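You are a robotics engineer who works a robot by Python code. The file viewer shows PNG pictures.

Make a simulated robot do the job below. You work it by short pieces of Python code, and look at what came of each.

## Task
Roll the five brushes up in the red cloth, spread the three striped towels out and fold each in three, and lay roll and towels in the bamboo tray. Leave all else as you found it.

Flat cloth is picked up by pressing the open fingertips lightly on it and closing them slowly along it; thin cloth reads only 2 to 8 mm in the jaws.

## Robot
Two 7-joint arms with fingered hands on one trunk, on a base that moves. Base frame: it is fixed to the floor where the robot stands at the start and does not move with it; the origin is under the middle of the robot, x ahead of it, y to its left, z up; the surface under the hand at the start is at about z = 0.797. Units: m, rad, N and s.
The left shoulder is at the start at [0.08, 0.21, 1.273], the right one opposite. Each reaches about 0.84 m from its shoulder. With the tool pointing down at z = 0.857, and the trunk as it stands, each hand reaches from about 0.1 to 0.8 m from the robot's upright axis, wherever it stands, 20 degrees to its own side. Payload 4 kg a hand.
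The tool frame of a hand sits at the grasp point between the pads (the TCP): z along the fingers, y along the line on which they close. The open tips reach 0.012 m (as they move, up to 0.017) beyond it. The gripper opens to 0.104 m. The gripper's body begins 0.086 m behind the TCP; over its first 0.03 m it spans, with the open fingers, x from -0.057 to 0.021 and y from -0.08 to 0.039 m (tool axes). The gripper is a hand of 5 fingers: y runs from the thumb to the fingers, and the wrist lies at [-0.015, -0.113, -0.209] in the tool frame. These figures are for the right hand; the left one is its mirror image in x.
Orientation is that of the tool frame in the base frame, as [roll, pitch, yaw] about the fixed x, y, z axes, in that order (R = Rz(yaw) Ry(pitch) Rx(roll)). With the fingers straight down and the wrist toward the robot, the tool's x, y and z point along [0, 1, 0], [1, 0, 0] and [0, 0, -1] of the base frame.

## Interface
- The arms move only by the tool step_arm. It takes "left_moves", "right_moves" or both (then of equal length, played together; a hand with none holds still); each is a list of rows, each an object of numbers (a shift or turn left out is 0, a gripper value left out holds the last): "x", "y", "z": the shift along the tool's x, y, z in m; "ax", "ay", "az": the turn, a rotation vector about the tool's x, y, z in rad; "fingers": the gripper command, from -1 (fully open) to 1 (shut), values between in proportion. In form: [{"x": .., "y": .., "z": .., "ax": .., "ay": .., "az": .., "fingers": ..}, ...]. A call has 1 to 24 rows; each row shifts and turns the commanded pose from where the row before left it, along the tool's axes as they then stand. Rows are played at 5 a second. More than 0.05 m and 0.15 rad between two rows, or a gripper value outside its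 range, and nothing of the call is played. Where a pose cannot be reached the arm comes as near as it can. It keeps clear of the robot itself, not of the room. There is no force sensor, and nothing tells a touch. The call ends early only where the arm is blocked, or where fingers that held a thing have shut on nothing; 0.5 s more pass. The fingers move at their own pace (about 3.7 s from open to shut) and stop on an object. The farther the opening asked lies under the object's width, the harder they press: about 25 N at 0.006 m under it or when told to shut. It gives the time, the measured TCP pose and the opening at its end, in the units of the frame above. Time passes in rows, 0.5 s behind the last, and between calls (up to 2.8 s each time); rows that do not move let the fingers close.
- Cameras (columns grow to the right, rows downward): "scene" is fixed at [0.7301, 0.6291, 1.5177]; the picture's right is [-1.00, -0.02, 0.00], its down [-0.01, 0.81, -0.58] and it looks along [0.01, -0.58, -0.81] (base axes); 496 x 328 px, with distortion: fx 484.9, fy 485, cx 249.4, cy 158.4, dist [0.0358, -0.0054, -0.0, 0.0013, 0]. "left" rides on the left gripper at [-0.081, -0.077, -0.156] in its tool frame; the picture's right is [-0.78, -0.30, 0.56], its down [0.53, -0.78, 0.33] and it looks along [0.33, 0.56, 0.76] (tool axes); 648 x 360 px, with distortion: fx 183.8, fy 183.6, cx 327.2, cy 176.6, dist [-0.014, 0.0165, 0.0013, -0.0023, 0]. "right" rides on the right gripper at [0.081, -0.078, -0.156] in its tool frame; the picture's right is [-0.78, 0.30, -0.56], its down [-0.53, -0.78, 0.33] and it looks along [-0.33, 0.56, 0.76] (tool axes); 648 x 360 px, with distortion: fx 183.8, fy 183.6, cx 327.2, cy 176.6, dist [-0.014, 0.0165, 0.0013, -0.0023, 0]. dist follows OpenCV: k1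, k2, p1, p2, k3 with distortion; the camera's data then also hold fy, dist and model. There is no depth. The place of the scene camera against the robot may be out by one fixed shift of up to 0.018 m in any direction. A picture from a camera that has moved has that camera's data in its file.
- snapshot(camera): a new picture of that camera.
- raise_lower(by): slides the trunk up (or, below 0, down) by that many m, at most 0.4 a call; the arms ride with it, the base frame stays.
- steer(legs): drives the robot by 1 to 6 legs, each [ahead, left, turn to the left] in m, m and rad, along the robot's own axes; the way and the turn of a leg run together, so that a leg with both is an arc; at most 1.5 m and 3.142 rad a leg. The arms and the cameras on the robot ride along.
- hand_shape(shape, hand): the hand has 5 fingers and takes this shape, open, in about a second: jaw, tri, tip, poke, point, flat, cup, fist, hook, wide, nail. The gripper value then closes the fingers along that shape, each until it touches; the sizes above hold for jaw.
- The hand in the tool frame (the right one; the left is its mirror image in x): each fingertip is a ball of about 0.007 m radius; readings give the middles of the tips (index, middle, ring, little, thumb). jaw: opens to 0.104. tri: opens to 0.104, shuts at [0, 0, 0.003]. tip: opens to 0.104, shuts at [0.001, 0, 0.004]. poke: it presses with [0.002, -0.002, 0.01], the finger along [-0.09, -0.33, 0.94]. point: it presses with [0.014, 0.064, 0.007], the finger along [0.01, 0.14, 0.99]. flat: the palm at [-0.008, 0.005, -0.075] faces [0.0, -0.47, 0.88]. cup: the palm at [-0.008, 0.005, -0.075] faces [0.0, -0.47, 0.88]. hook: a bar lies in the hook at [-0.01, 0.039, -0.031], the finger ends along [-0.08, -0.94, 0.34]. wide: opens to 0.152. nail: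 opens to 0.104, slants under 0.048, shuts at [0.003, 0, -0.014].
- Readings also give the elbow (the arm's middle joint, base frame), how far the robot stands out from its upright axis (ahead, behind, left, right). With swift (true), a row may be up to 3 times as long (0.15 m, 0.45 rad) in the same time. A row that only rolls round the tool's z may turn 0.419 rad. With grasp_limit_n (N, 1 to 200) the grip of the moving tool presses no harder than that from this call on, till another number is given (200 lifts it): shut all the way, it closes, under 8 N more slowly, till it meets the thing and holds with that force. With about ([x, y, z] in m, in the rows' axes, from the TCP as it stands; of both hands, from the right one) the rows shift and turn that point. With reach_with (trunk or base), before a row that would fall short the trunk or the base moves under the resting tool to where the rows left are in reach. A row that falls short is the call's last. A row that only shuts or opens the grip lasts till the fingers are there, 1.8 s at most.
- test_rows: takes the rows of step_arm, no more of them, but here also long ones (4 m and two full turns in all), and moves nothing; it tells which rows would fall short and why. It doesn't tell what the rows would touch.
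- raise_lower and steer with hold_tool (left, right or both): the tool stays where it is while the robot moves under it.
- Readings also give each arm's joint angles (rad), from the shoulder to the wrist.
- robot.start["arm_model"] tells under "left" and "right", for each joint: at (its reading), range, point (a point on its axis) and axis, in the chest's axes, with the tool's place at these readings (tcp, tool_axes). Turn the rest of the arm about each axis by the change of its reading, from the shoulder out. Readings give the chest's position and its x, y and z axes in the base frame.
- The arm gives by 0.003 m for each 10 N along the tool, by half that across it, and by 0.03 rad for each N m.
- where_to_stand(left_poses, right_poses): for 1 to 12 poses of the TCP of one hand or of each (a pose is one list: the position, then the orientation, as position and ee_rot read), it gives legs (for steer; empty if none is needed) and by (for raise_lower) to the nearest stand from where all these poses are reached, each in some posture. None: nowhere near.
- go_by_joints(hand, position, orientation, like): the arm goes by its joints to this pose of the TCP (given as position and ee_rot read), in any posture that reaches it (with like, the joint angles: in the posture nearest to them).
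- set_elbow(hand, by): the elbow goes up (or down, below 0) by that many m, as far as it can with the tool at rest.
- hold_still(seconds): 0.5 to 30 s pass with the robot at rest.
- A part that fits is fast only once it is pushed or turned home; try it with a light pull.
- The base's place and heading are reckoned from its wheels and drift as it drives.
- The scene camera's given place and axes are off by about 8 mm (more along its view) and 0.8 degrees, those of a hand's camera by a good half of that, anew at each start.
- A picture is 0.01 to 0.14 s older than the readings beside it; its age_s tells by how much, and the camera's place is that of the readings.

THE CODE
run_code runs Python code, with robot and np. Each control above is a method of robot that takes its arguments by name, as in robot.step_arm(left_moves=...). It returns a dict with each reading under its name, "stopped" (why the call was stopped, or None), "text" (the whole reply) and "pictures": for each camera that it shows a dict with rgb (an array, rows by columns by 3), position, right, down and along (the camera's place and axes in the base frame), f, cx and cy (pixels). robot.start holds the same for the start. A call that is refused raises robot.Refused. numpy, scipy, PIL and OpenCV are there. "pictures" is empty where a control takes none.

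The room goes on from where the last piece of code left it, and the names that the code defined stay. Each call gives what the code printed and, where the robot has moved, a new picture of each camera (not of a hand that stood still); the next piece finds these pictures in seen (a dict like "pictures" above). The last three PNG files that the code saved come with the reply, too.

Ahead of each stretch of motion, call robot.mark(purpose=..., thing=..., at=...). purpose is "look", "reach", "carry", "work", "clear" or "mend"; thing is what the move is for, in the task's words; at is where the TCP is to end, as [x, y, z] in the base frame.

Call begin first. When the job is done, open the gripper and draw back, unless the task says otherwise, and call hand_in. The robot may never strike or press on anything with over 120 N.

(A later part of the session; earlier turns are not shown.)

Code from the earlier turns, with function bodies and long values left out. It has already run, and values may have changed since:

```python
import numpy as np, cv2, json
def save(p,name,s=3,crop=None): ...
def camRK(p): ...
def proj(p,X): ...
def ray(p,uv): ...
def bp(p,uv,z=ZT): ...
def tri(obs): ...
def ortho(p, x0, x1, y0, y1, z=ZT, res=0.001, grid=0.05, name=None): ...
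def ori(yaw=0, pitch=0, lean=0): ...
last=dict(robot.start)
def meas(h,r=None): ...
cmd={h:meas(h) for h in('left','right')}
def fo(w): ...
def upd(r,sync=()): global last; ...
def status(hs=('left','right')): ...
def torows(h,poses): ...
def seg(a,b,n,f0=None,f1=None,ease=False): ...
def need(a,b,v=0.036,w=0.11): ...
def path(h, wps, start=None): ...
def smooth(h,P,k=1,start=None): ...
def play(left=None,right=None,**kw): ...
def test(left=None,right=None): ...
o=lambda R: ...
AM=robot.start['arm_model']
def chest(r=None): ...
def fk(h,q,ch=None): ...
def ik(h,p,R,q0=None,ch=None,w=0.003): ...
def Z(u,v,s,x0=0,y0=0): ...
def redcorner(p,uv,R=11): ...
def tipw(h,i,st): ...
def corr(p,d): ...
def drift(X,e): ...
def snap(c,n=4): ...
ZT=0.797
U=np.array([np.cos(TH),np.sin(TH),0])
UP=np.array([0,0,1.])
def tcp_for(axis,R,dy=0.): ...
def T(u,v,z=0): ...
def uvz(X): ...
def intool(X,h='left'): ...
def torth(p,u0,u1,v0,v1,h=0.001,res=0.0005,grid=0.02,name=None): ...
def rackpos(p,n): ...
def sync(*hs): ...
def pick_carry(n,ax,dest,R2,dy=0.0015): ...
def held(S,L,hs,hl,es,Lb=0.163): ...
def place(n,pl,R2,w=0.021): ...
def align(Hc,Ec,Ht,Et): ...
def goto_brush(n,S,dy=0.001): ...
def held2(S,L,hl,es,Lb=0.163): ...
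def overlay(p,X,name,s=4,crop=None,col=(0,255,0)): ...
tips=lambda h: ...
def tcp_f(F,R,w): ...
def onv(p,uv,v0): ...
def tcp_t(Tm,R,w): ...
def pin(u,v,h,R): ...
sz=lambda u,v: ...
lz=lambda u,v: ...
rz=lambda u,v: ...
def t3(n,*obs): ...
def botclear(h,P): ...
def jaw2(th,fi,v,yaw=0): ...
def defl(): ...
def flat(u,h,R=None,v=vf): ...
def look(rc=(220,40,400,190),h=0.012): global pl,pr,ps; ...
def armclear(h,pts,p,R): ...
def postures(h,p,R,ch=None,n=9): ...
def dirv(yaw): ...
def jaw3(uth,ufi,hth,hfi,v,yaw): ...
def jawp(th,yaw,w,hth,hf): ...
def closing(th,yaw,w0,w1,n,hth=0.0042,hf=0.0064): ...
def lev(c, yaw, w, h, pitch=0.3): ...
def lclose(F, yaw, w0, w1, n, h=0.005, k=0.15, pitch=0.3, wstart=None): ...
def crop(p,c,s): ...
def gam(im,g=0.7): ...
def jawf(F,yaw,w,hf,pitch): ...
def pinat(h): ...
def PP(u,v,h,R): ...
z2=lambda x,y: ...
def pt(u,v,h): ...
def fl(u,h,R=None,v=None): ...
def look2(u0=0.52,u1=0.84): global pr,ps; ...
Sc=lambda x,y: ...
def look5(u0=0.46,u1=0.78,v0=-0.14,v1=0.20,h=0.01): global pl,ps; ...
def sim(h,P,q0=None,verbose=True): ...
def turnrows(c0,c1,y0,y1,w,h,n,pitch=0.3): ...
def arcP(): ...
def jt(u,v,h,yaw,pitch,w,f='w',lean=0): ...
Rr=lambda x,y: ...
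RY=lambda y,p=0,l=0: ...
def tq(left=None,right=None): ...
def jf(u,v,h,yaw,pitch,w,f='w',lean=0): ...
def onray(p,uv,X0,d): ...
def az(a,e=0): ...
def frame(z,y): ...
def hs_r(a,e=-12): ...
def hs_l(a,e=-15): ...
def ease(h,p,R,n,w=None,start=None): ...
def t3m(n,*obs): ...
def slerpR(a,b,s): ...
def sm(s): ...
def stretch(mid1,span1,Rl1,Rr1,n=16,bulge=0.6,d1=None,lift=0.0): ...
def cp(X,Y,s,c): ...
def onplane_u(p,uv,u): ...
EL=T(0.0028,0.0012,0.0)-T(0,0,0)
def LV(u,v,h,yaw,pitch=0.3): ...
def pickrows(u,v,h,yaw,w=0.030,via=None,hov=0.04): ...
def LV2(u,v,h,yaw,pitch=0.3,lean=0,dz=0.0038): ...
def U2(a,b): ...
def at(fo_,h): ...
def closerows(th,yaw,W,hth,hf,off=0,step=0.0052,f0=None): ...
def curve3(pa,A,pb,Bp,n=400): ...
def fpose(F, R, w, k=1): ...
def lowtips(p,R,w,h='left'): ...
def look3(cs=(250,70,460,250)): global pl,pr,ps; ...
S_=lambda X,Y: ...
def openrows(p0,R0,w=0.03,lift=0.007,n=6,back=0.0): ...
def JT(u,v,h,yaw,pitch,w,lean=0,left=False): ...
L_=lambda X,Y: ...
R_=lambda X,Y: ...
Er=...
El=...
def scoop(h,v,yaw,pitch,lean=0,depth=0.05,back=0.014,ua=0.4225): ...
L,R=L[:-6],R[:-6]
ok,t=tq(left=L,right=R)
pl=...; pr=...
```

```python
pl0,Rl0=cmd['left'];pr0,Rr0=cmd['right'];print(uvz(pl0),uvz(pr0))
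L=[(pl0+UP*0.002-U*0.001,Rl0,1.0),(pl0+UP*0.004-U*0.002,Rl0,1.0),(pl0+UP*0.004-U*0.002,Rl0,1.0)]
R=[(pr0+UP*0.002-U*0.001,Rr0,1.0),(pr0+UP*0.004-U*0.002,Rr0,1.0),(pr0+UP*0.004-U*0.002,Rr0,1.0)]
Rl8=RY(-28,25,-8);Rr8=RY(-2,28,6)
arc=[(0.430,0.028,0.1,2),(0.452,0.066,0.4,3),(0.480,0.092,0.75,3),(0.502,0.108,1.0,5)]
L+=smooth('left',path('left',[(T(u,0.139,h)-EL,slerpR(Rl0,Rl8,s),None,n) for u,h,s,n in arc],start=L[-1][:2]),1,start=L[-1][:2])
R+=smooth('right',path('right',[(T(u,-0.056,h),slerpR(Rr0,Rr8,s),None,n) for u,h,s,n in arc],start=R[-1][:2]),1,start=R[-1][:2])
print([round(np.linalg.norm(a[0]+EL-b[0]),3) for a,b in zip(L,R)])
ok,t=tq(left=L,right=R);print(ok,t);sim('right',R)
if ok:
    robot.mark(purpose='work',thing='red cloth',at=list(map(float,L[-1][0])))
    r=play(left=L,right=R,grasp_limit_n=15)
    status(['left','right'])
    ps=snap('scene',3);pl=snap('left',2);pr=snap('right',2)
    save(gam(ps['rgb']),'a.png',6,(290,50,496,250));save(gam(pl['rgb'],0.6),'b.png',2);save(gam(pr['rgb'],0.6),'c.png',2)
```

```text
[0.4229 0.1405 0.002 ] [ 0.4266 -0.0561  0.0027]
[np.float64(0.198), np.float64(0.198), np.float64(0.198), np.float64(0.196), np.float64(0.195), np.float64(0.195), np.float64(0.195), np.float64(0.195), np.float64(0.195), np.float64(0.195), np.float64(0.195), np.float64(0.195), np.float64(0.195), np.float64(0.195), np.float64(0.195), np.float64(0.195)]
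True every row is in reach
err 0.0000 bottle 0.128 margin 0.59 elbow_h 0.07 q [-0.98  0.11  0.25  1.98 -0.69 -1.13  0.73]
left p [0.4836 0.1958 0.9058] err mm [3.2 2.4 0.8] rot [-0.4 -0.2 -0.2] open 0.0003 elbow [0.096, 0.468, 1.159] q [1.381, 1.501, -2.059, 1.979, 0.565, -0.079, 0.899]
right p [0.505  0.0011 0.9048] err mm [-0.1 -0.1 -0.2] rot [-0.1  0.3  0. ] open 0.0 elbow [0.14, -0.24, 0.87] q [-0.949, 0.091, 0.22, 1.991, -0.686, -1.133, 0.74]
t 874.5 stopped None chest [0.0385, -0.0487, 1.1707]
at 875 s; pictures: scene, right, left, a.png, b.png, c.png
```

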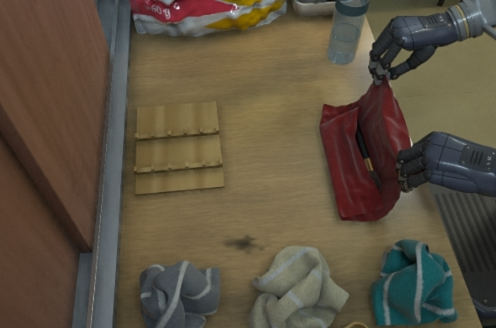

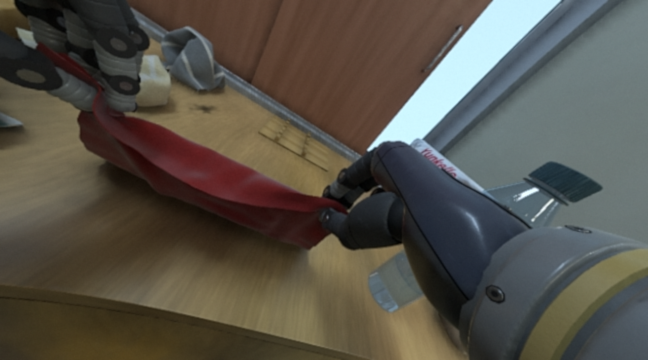

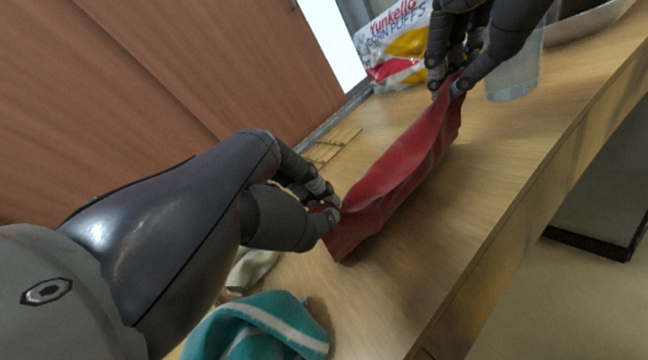

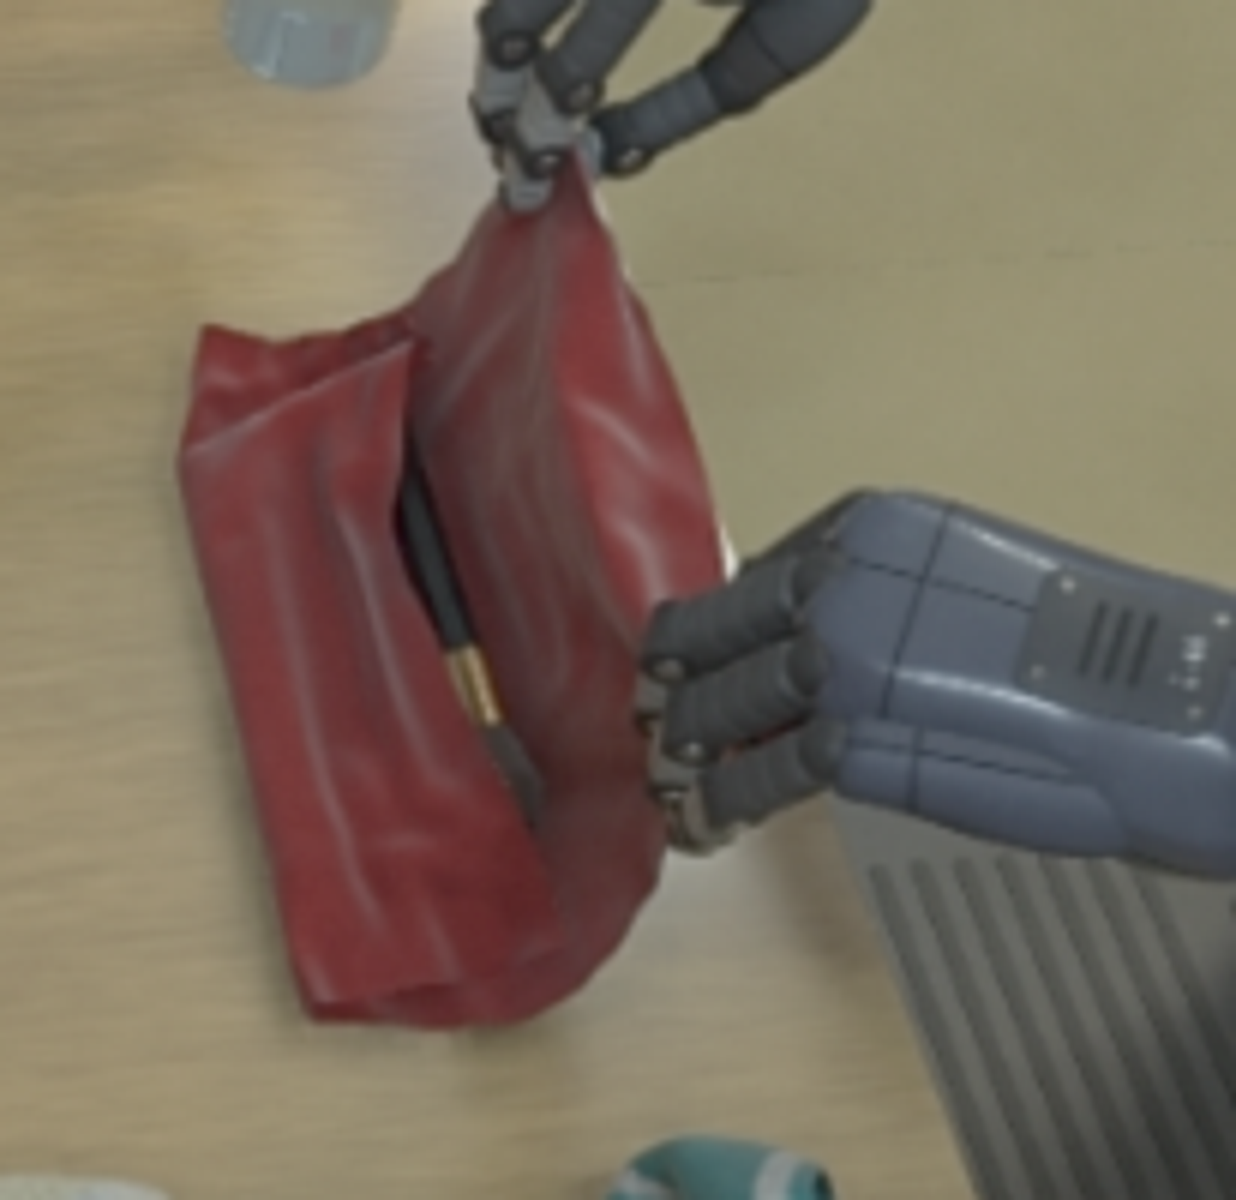

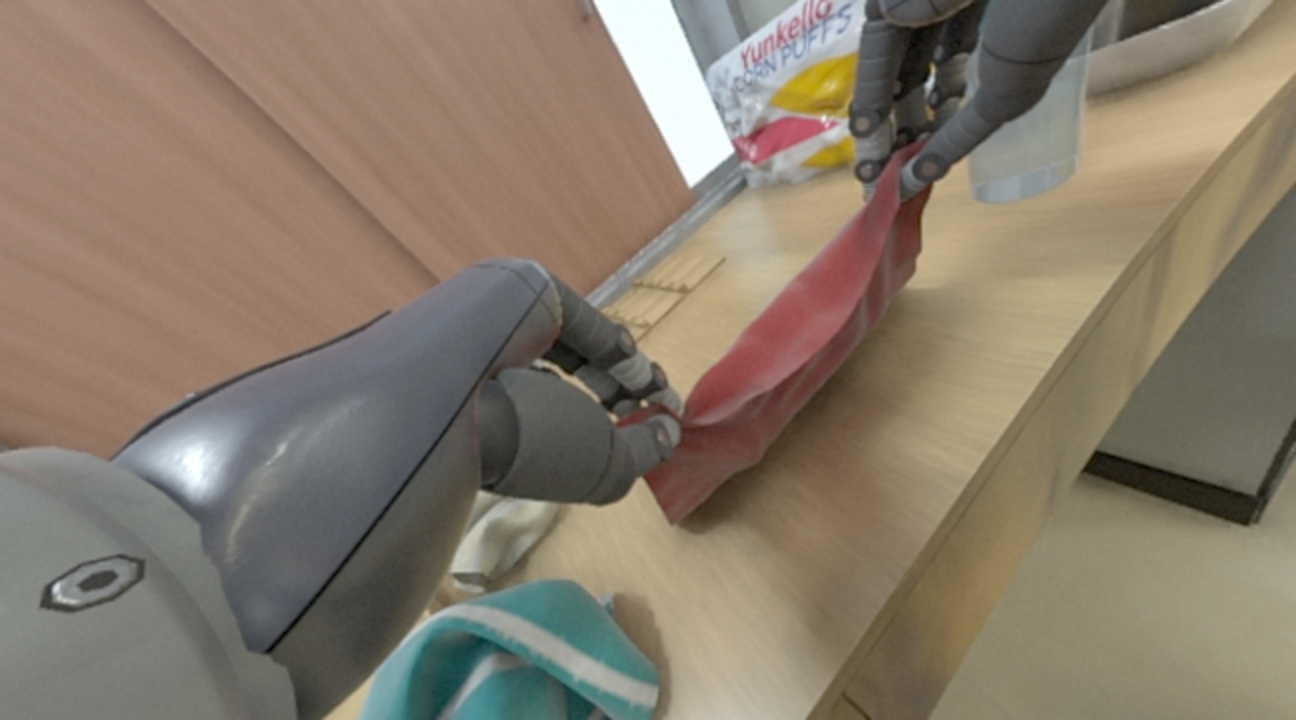

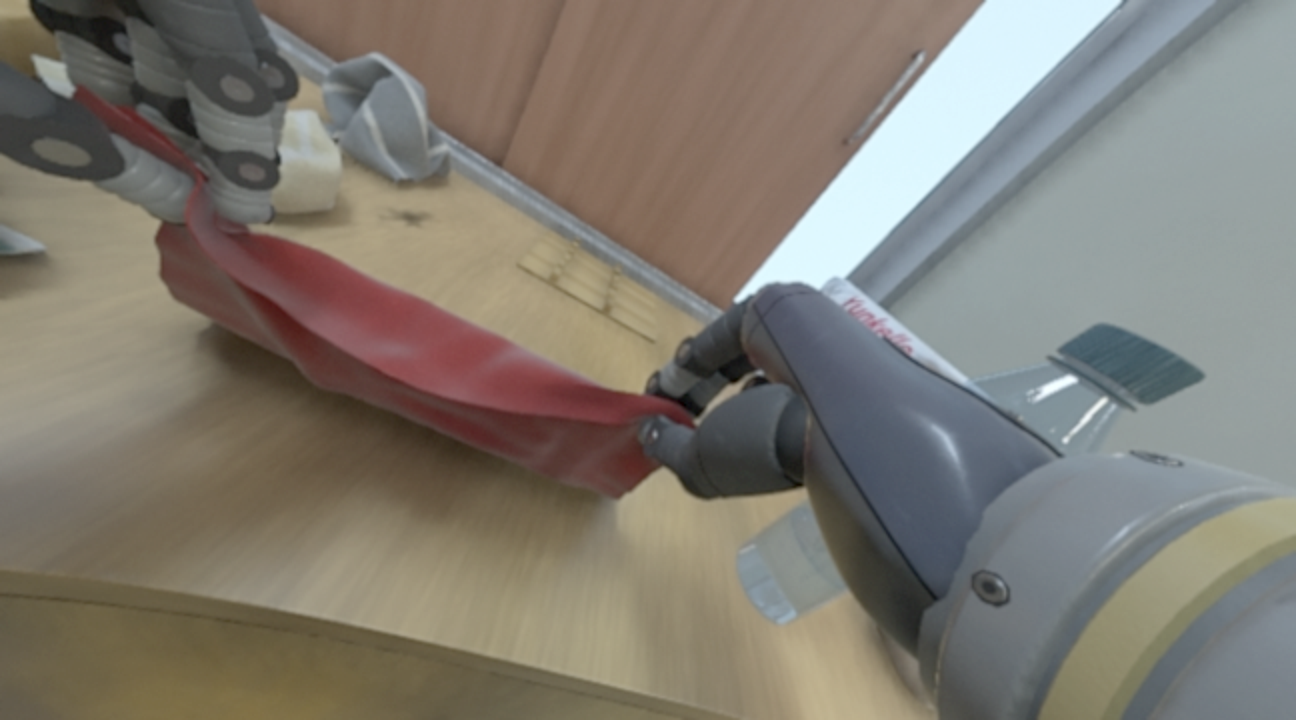

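```python
import inspect
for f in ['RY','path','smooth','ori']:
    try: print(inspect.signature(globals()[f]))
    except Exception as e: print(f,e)
look3()
status()
print([uvz(t).round(3) for t in tips('left')]);print([uvz(t).round(3) for t in tips('right')])
print(EL)
```

```text
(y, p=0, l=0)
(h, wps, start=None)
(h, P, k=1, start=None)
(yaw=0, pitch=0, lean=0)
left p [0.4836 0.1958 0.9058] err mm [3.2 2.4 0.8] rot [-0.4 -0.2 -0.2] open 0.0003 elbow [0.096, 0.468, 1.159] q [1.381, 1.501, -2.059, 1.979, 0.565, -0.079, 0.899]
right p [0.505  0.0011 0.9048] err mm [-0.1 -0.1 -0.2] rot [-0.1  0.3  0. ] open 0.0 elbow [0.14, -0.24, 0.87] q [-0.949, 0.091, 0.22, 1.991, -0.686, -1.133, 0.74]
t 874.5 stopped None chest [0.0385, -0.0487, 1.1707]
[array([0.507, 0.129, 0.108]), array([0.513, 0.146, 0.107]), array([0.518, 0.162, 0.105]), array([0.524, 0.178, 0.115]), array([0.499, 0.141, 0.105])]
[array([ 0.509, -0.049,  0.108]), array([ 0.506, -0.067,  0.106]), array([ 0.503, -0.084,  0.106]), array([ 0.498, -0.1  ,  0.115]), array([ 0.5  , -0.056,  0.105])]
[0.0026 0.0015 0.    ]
at 875 s; pictures: a.png, b.png, c.png
```

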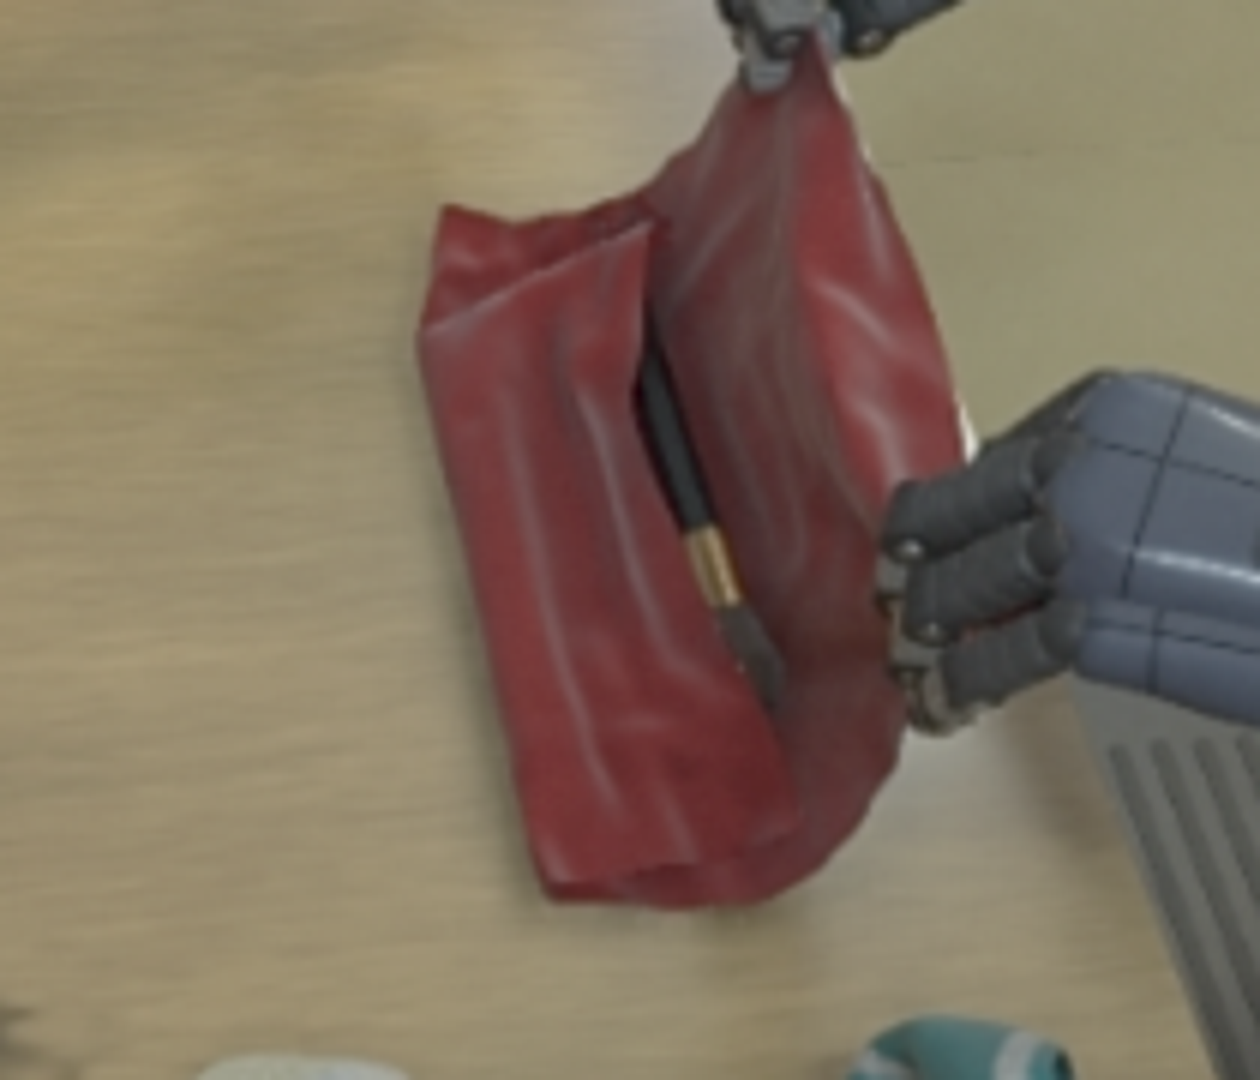

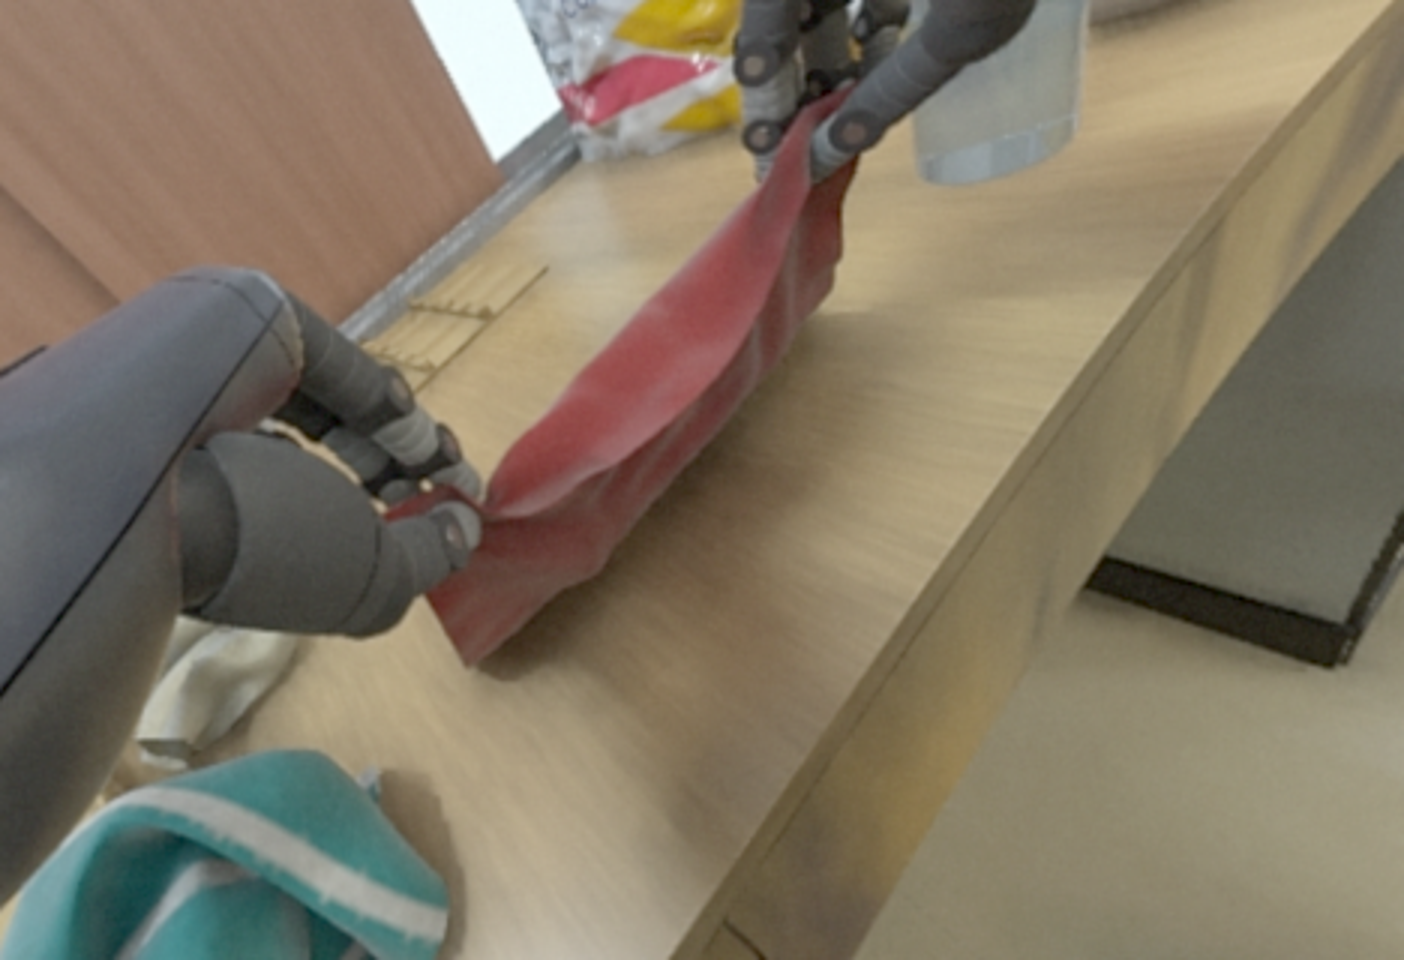

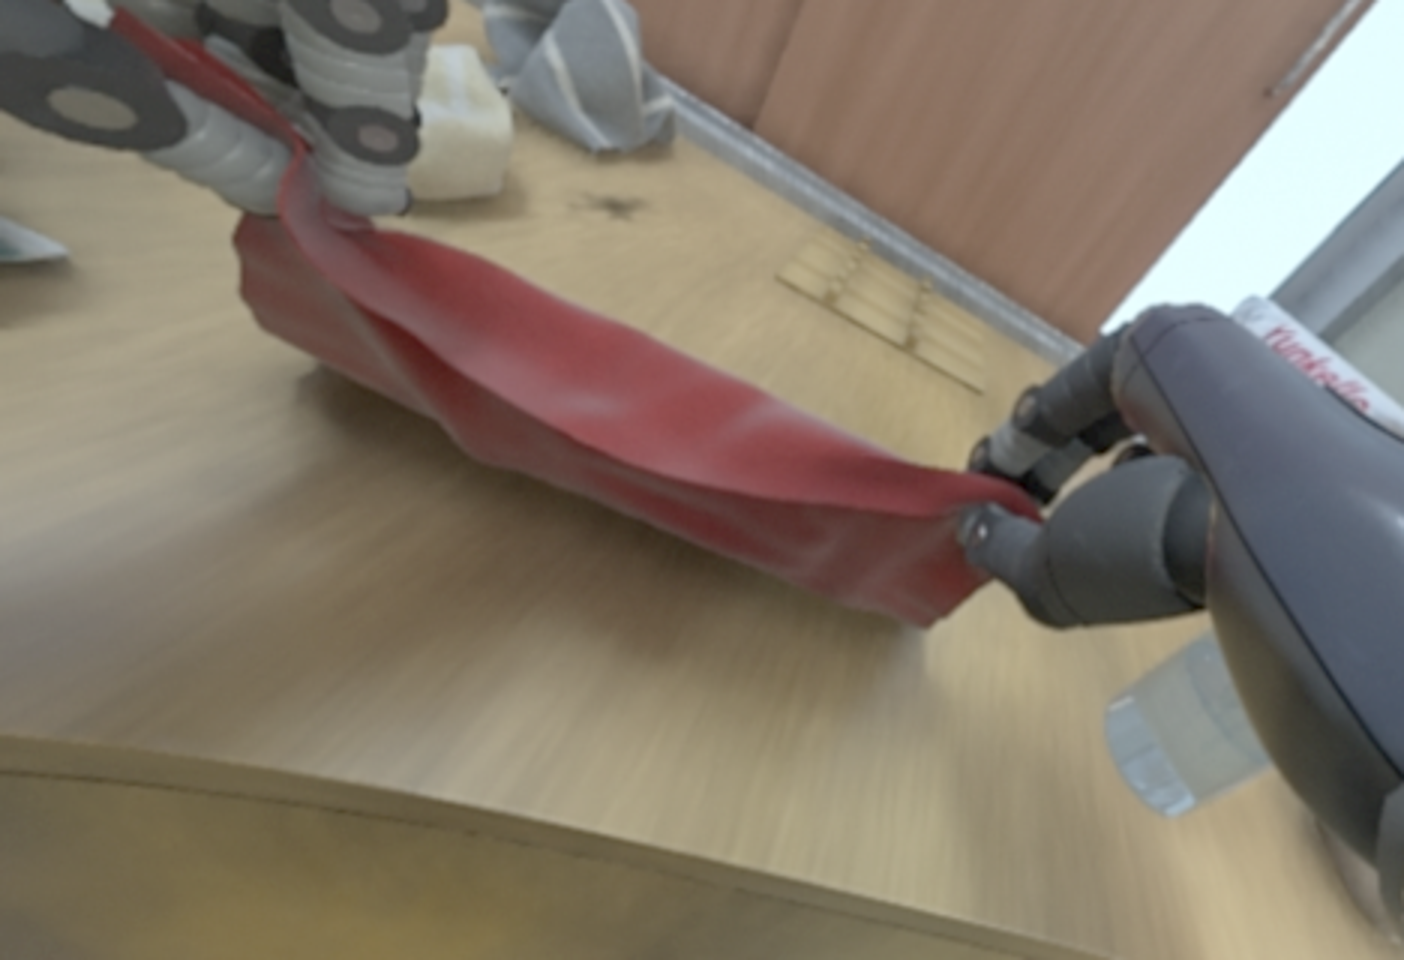

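```python
robot.mark(purpose='work',thing='red cloth: roll the near flap over the brushes',at=list(T(0.535,0.04,0.124)))
Rl9=RY(-26,18,-8);Rr9=RY(-2,20,6)
L=ease('left',T(0.535,0.141,0.124)-EL,Rl9,6);R=ease('right',T(0.535,-0.058,0.125),Rr9,6)
print(tq(left=L,right=R));sim('right',R)
play(left=L,right=R);look3();status()
```

```text
(True, 'every row is in reach')
err 0.0000 bottle 0.107 margin 0.59 elbow_h 0.07 q [-0.85  0.33  0.28  1.9  -0.51 -1.29  0.49]
left p [0.5158 0.202  0.9219] err mm [2.8 2.9 0.9] rot [-0.5 -0.1 -0.4] open 0.0003 elbow [0.1561, 0.455, 1.23] q [1.175, 1.737, -2.063, 1.901, 0.763, -0.112, 1.028]
right p [0.5373 0.0034 0.9217] err mm [-0.8  0.5 -0.3] rot [0.  0.2 0.2] open 0.0 elbow [0.179, -0.184, 0.88] q [-0.855, 0.321, 0.276, 1.915, -0.511, -1.292, 0.503]
t 876.9 stopped None chest [0.0383, -0.0486, 1.1707]
at 878 s; pictures: scene, right, left, a.png, b.png, c.png
```

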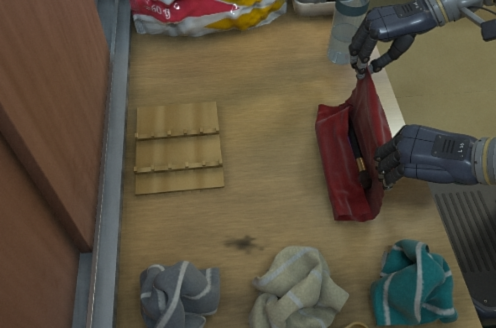

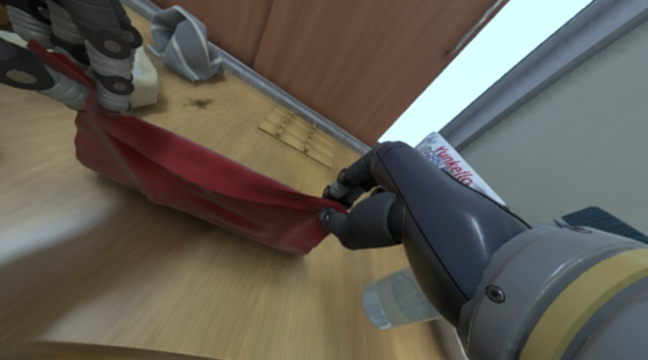

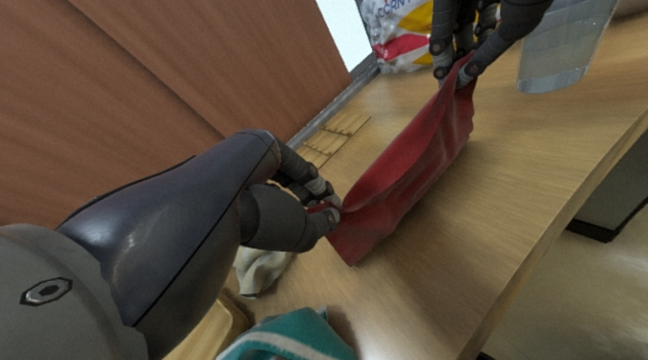

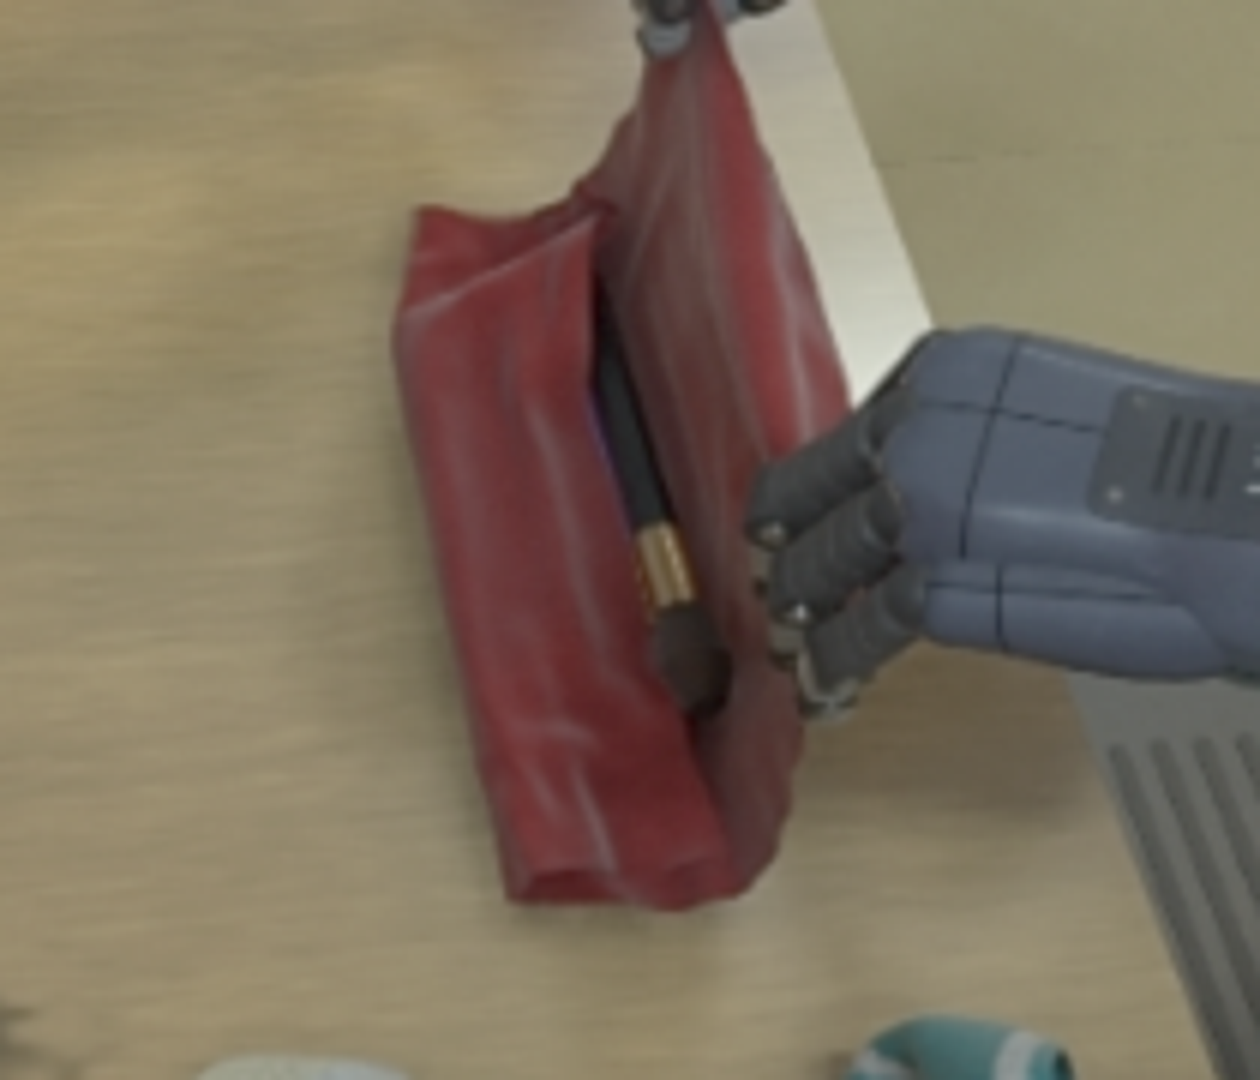

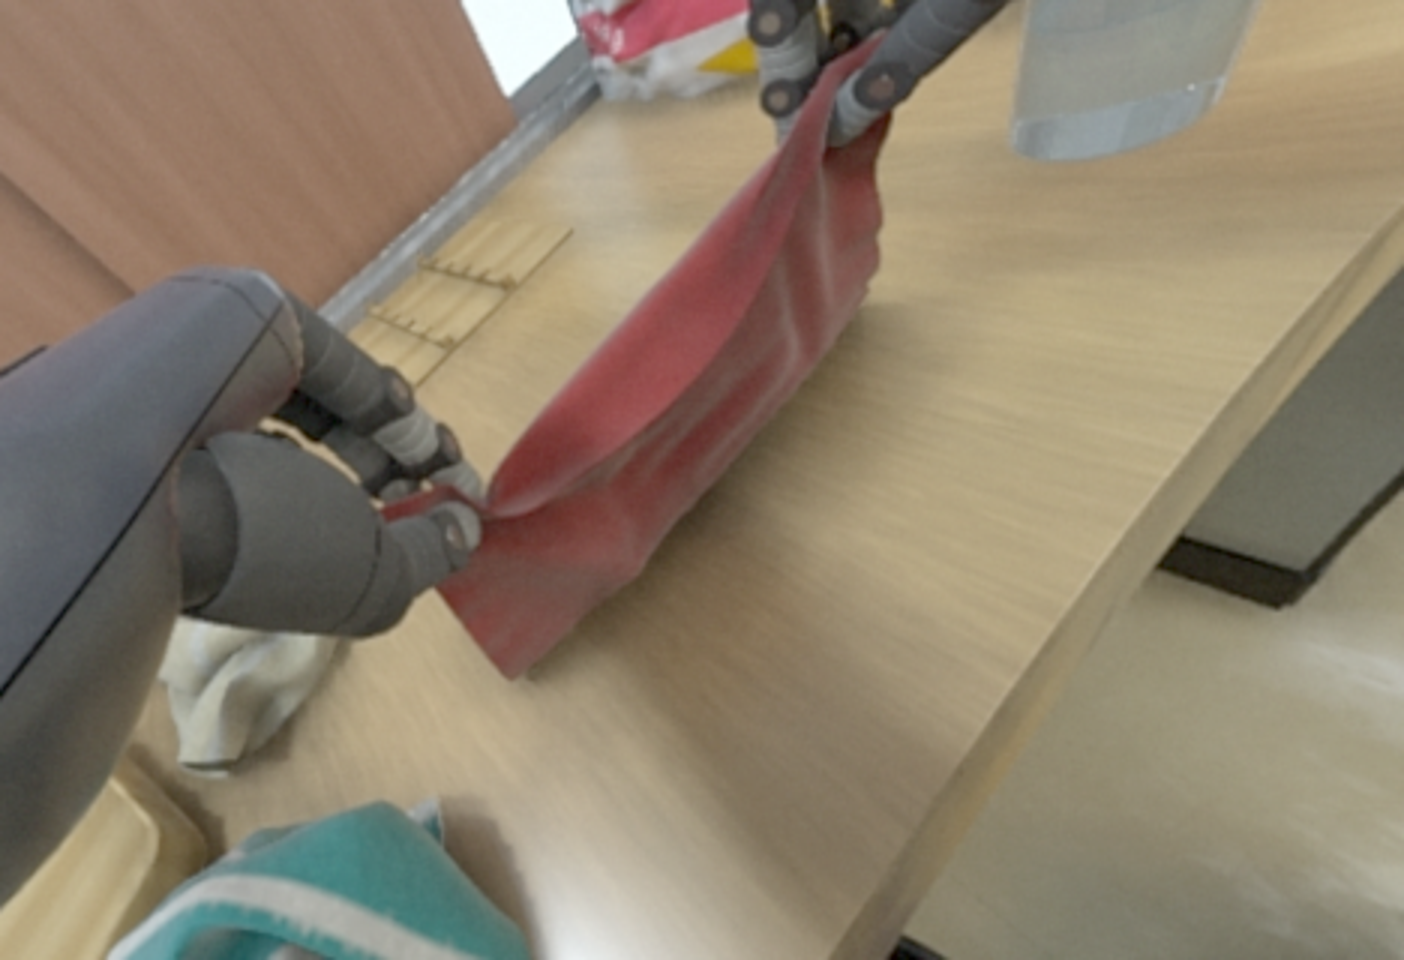

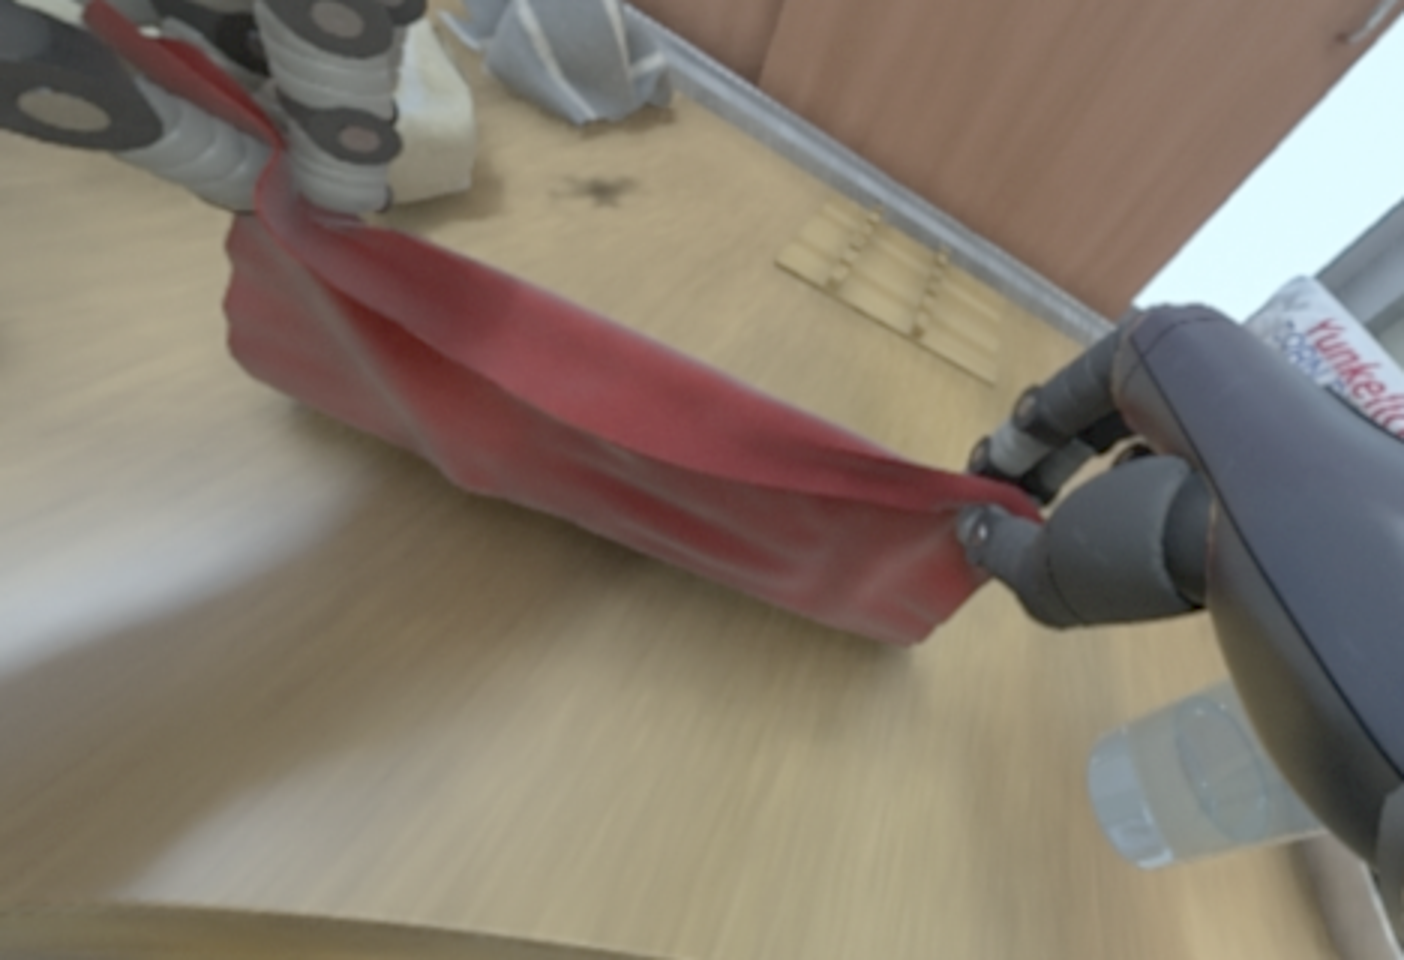

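```python
c=(250,70)
def sp(X,Y,h): return uvz(bp(ps,cp(X,Y,6,c),ZT+h)).round(3)
print('far fold',sp(395,340,0.014),sp(440,600,0.014),sp(505,880,0.014),sp(418,208,0.003))
print('black',sp(612,330,0.010),sp(665,565,0.010),sp(695,680,0.010),sp(705,712,0.010))
print('A edge',sp(595,222,0.02),sp(590,400,0.02),sp(635,560,0.02),sp(690,740,0.02),sp(722,850,0.015))
print('left end',sp(515,900,0.002),sp(680,905,0.002),sp(745,890,0.005))
im=torth(ps,0.48,0.66,-0.12,0.20,0.012,res=0.00025,name='a.png')
```

```text
far fold [ 0.609 -0.032  0.014] [0.613 0.067 0.014] [0.613 0.16  0.014] [ 0.589 -0.095  0.003]
black [ 0.539 -0.033  0.01 ] [0.543 0.058 0.01 ] [0.544 0.098 0.01 ] [0.544 0.109 0.01 ]
A edge [ 0.538 -0.069  0.02 ] [0.555 0.002 0.02 ] [0.555 0.062 0.02 ] [0.554 0.124 0.02 ] [0.551 0.157 0.015]
left end [0.608 0.16  0.002] [0.563 0.166 0.002] [0.545 0.164 0.005]
at 878 s; pictures: a.png
```

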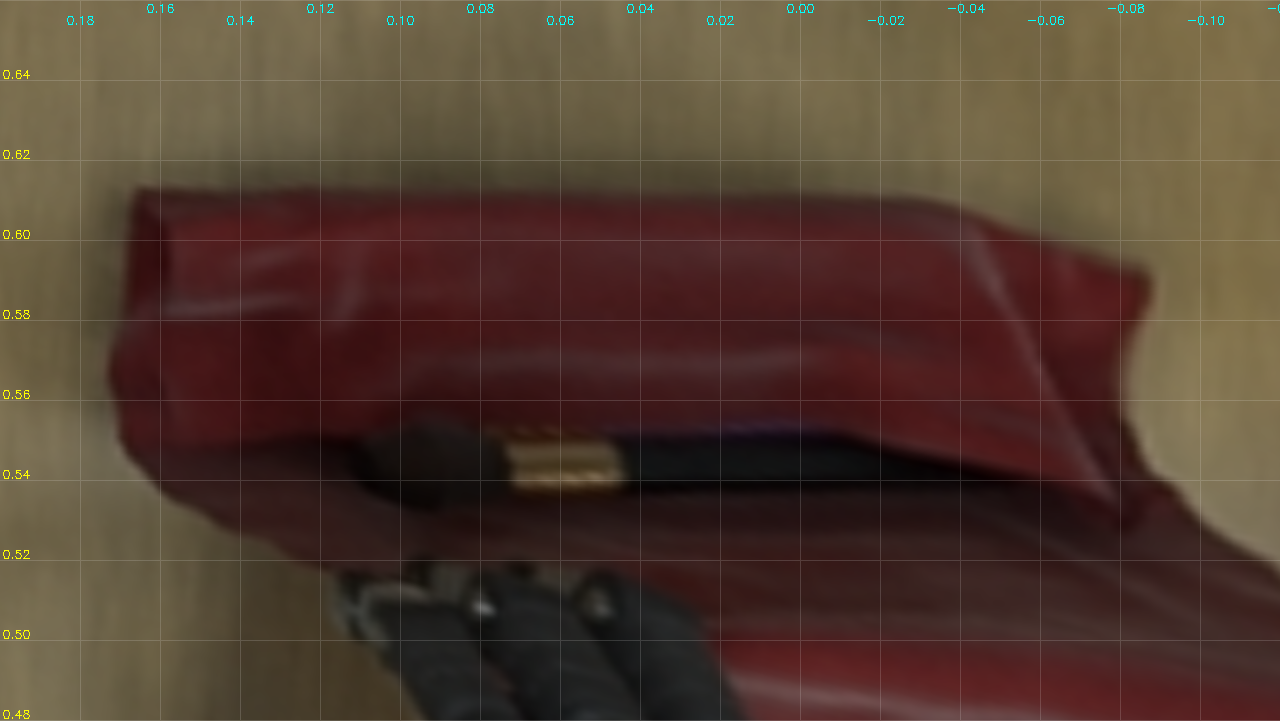

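```python
def arcB(a):
    r=0.008;Lf=0.1145-r*np.radians(a)+0.003*a/90
    s,c_=np.sin(np.radians(a)),np.cos(np.radians(a))
    return 0.543-r*c_+Lf*s,0.010+r*s+Lf*c_
L=[];R=[];n=14
for i in range(1,n+1):
    s=0.5*i/n+0.5*sm(i/n);a=80*s;u,h=arcB(a);k=min(1,s*1.25)
    L.append((T(u,0.141,h)-EL,RY(-26+6*k,18-46*k,-8),None));R.append((T(u,-0.058,h+0.001),RY(-2+2*k,20-48*k,6+2*k),None))
print(np.round([arcB(a) for a in (0,20,45,60,80,90)],3))
print(tq(left=L,right=R));sim('right',R);sim('left',L)
```

```text
[[0.535 0.124]
 [0.574 0.118]
 [0.615 0.093]
 [0.633 0.071]
 [0.646 0.036]
 [0.648 0.018]]
(True, 'every row is in reach')
err 0.0000 bottle 0.036 margin 0.40 elbow_h 0.09 q [-0.41  1.13  0.43  0.57 -0.3  -1.47  0.26]
err 0.0002 bottle 0.332 margin 0.03 elbow_h 0.41 q [ 0.23  1.65 -2.54  0.65 -0.51  0.99  2.94]
at 879 s; pictures: scene
```

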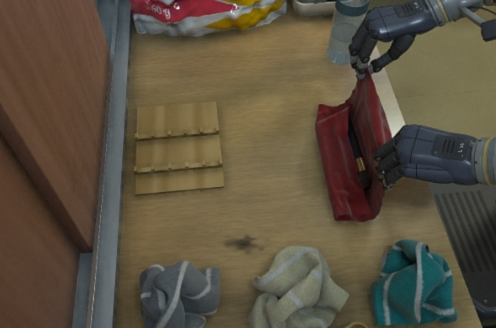

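```python
print(np.array(AM['left']['range']).T)
q=np.array(last['left_joint angles'])
for p,R_,_ in L:
    q,e,er,pts=ik('left',p,R_,q);print(q.round(2),uvz(pts[3]).round(2),round(e,4))
print(robot.test_rows(left_moves=torows('left',L),right_moves=torows('right',R))['text'][:1500])
```

```text
[[-1.8675 -1.1519 -2.5656  0.0349 -2.8623 -2.0071 -3.002 ]
 [ 1.8675  2.1642  2.5656  2.5656  2.8623  2.0071  3.002 ]]
[ 1.06  1.86 -2.14  1.85  0.86 -0.07  1.08] [0.23 0.41 0.47] 0.0
[ 0.92  1.99 -2.27  1.79  0.94  0.    1.17] [0.26 0.38 0.51] 0.0
[ 0.73  2.11 -2.47  1.72  0.97  0.11  1.33] [0.29 0.33 0.54] 0.0
[ 0.63  2.13 -2.54  1.64  0.44  0.16  1.95] [0.3  0.31 0.55] 0.0001
[ 0.58  2.1  -2.54  1.54 -0.06  0.25  2.48] [0.31 0.3  0.54] 0.0001
[ 0.52  2.06 -2.54  1.43 -0.27  0.36  2.72] [0.33 0.3  0.53] 0.0
[ 0.47  2.01 -2.54  1.31 -0.38  0.49  2.85] [0.34 0.29 0.52] 0.0
[ 0.42  1.96 -2.54  1.19 -0.43  0.62  2.91] [0.35 0.28 0.5 ] 0.0
[ 0.36  1.89 -2.54  1.05 -0.47  0.75  2.95] [0.37 0.27 0.48] 0.0
[ 0.31  1.82 -2.54  0.9  -0.49  0.88  2.97] [0.38 0.26 0.46] 0.0
[ 0.26  1.74 -2.54  0.76 -0.51  0.99  2.97] [0.39 0.24 0.44] 0.0002
[ 0.25  1.71 -2.54  0.72 -0.51  0.99  2.96] [0.39 0.24 0.43] 0.0
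[ 0.24  1.68 -2.54  0.68 -0.51  0.99  2.95] [0.39 0.24 0.42] 0.0
[ 0.23  1.65 -2.54  0.65 -0.51  0.99  2.94] [0.4  0.24 0.41] 0.0
every row is in reach
left fingertips at the last pose, as now bent (base frame): [[0.629, 0.207, 0.828], [0.631, 0.224, 0.829], [0.631, 0.242, 0.83], [0.642, 0.257, 0.839], [0.621, 0.216, 0.835]]
right fingertips at the last pose, as now bent (base frame): [[0.651, 0.023, 0.829], [0.649, 0.005, 0.829], [0.649, -0.013, 0.831], [0.657, -0.028, 0.839], [0.645, 0.015, 0.835]]
at 879 s; pictures: scene
```

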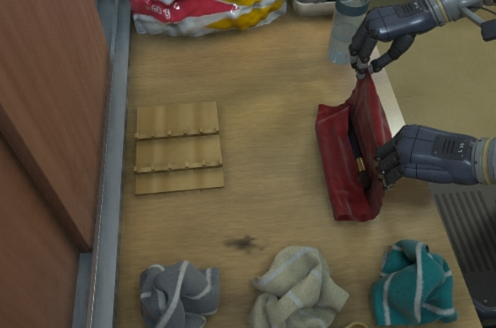

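```python
robot.mark(purpose='work',thing='red cloth: roll the near flap over the brushes',at=list(T(0.646,0.04,0.036)))
r=upd(robot.set_elbow(hand='left',by=-0.25));print(r['text'][:300]);status(['left'])
print(tq(left=L,right=R));sim('left',L)
```

```text
clock: 881.1
left_position: [0.5159, 0.2024, 0.9217]
left_ee_rot: [2.817, 0.136, 1.194]
left_opening: 0.0003
left_shape: jaw
left_fingertips: [[-0.0065, 0.0076, 0.0058], [0.0106, 0.0052, 0.0032], [0.0272, 0.0008, 0.0011], [0.0427, 0.0031, -0.0117], [0.0002, -0.0051, 0.0022]]
left_joint angles: [1.33
left p [0.5159 0.2024 0.9217] err mm [2.9 3.3 0.7] rot [-0.5 -0.1 -0.4] open 0.0003 elbow [0.1, 0.403, 0.984] q [1.332, 0.906, -1.452, 1.897, 1.115, -0.895, -0.026]
t 881.1 stopped None chest [0.0384, -0.0488, 1.1713]
(True, 'every row is in reach')
err 0.0000 bottle 0.332 margin 0.62 elbow_h 0.20 q [ 0.37  1.3  -1.34  0.65  1.36 -1.34 -0.03]
at 881 s; pictures: scene
```

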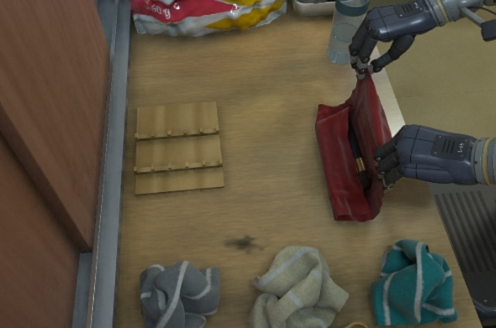

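```python
play(left=L,right=R);look3((230,70,440,250));status()
```

```text
left p [0.6263 0.2149 0.8344] err mm [3.1 3.2 1.1] rot [-0.5 -0.1 -0. ] open 0.0003 elbow [0.334, 0.324, 1.087] q [0.387, 1.3, -1.347, 0.681, 1.356, -1.333, -0.021]
right p [0.6479 0.0159 0.834 ] err mm [-0.5  0.4 -0.3] rot [ 0.1 -0.   0. ] open 0.0 elbow [0.359, -0.107, 1.022] q [-0.428, 1.114, 0.456, 0.611, -0.325, -1.491, 0.251]
t 887.4 stopped None chest [0.0404, -0.0487, 1.171]
at 888 s; pictures: scene, right, left, a.png, b.png, c.png
```

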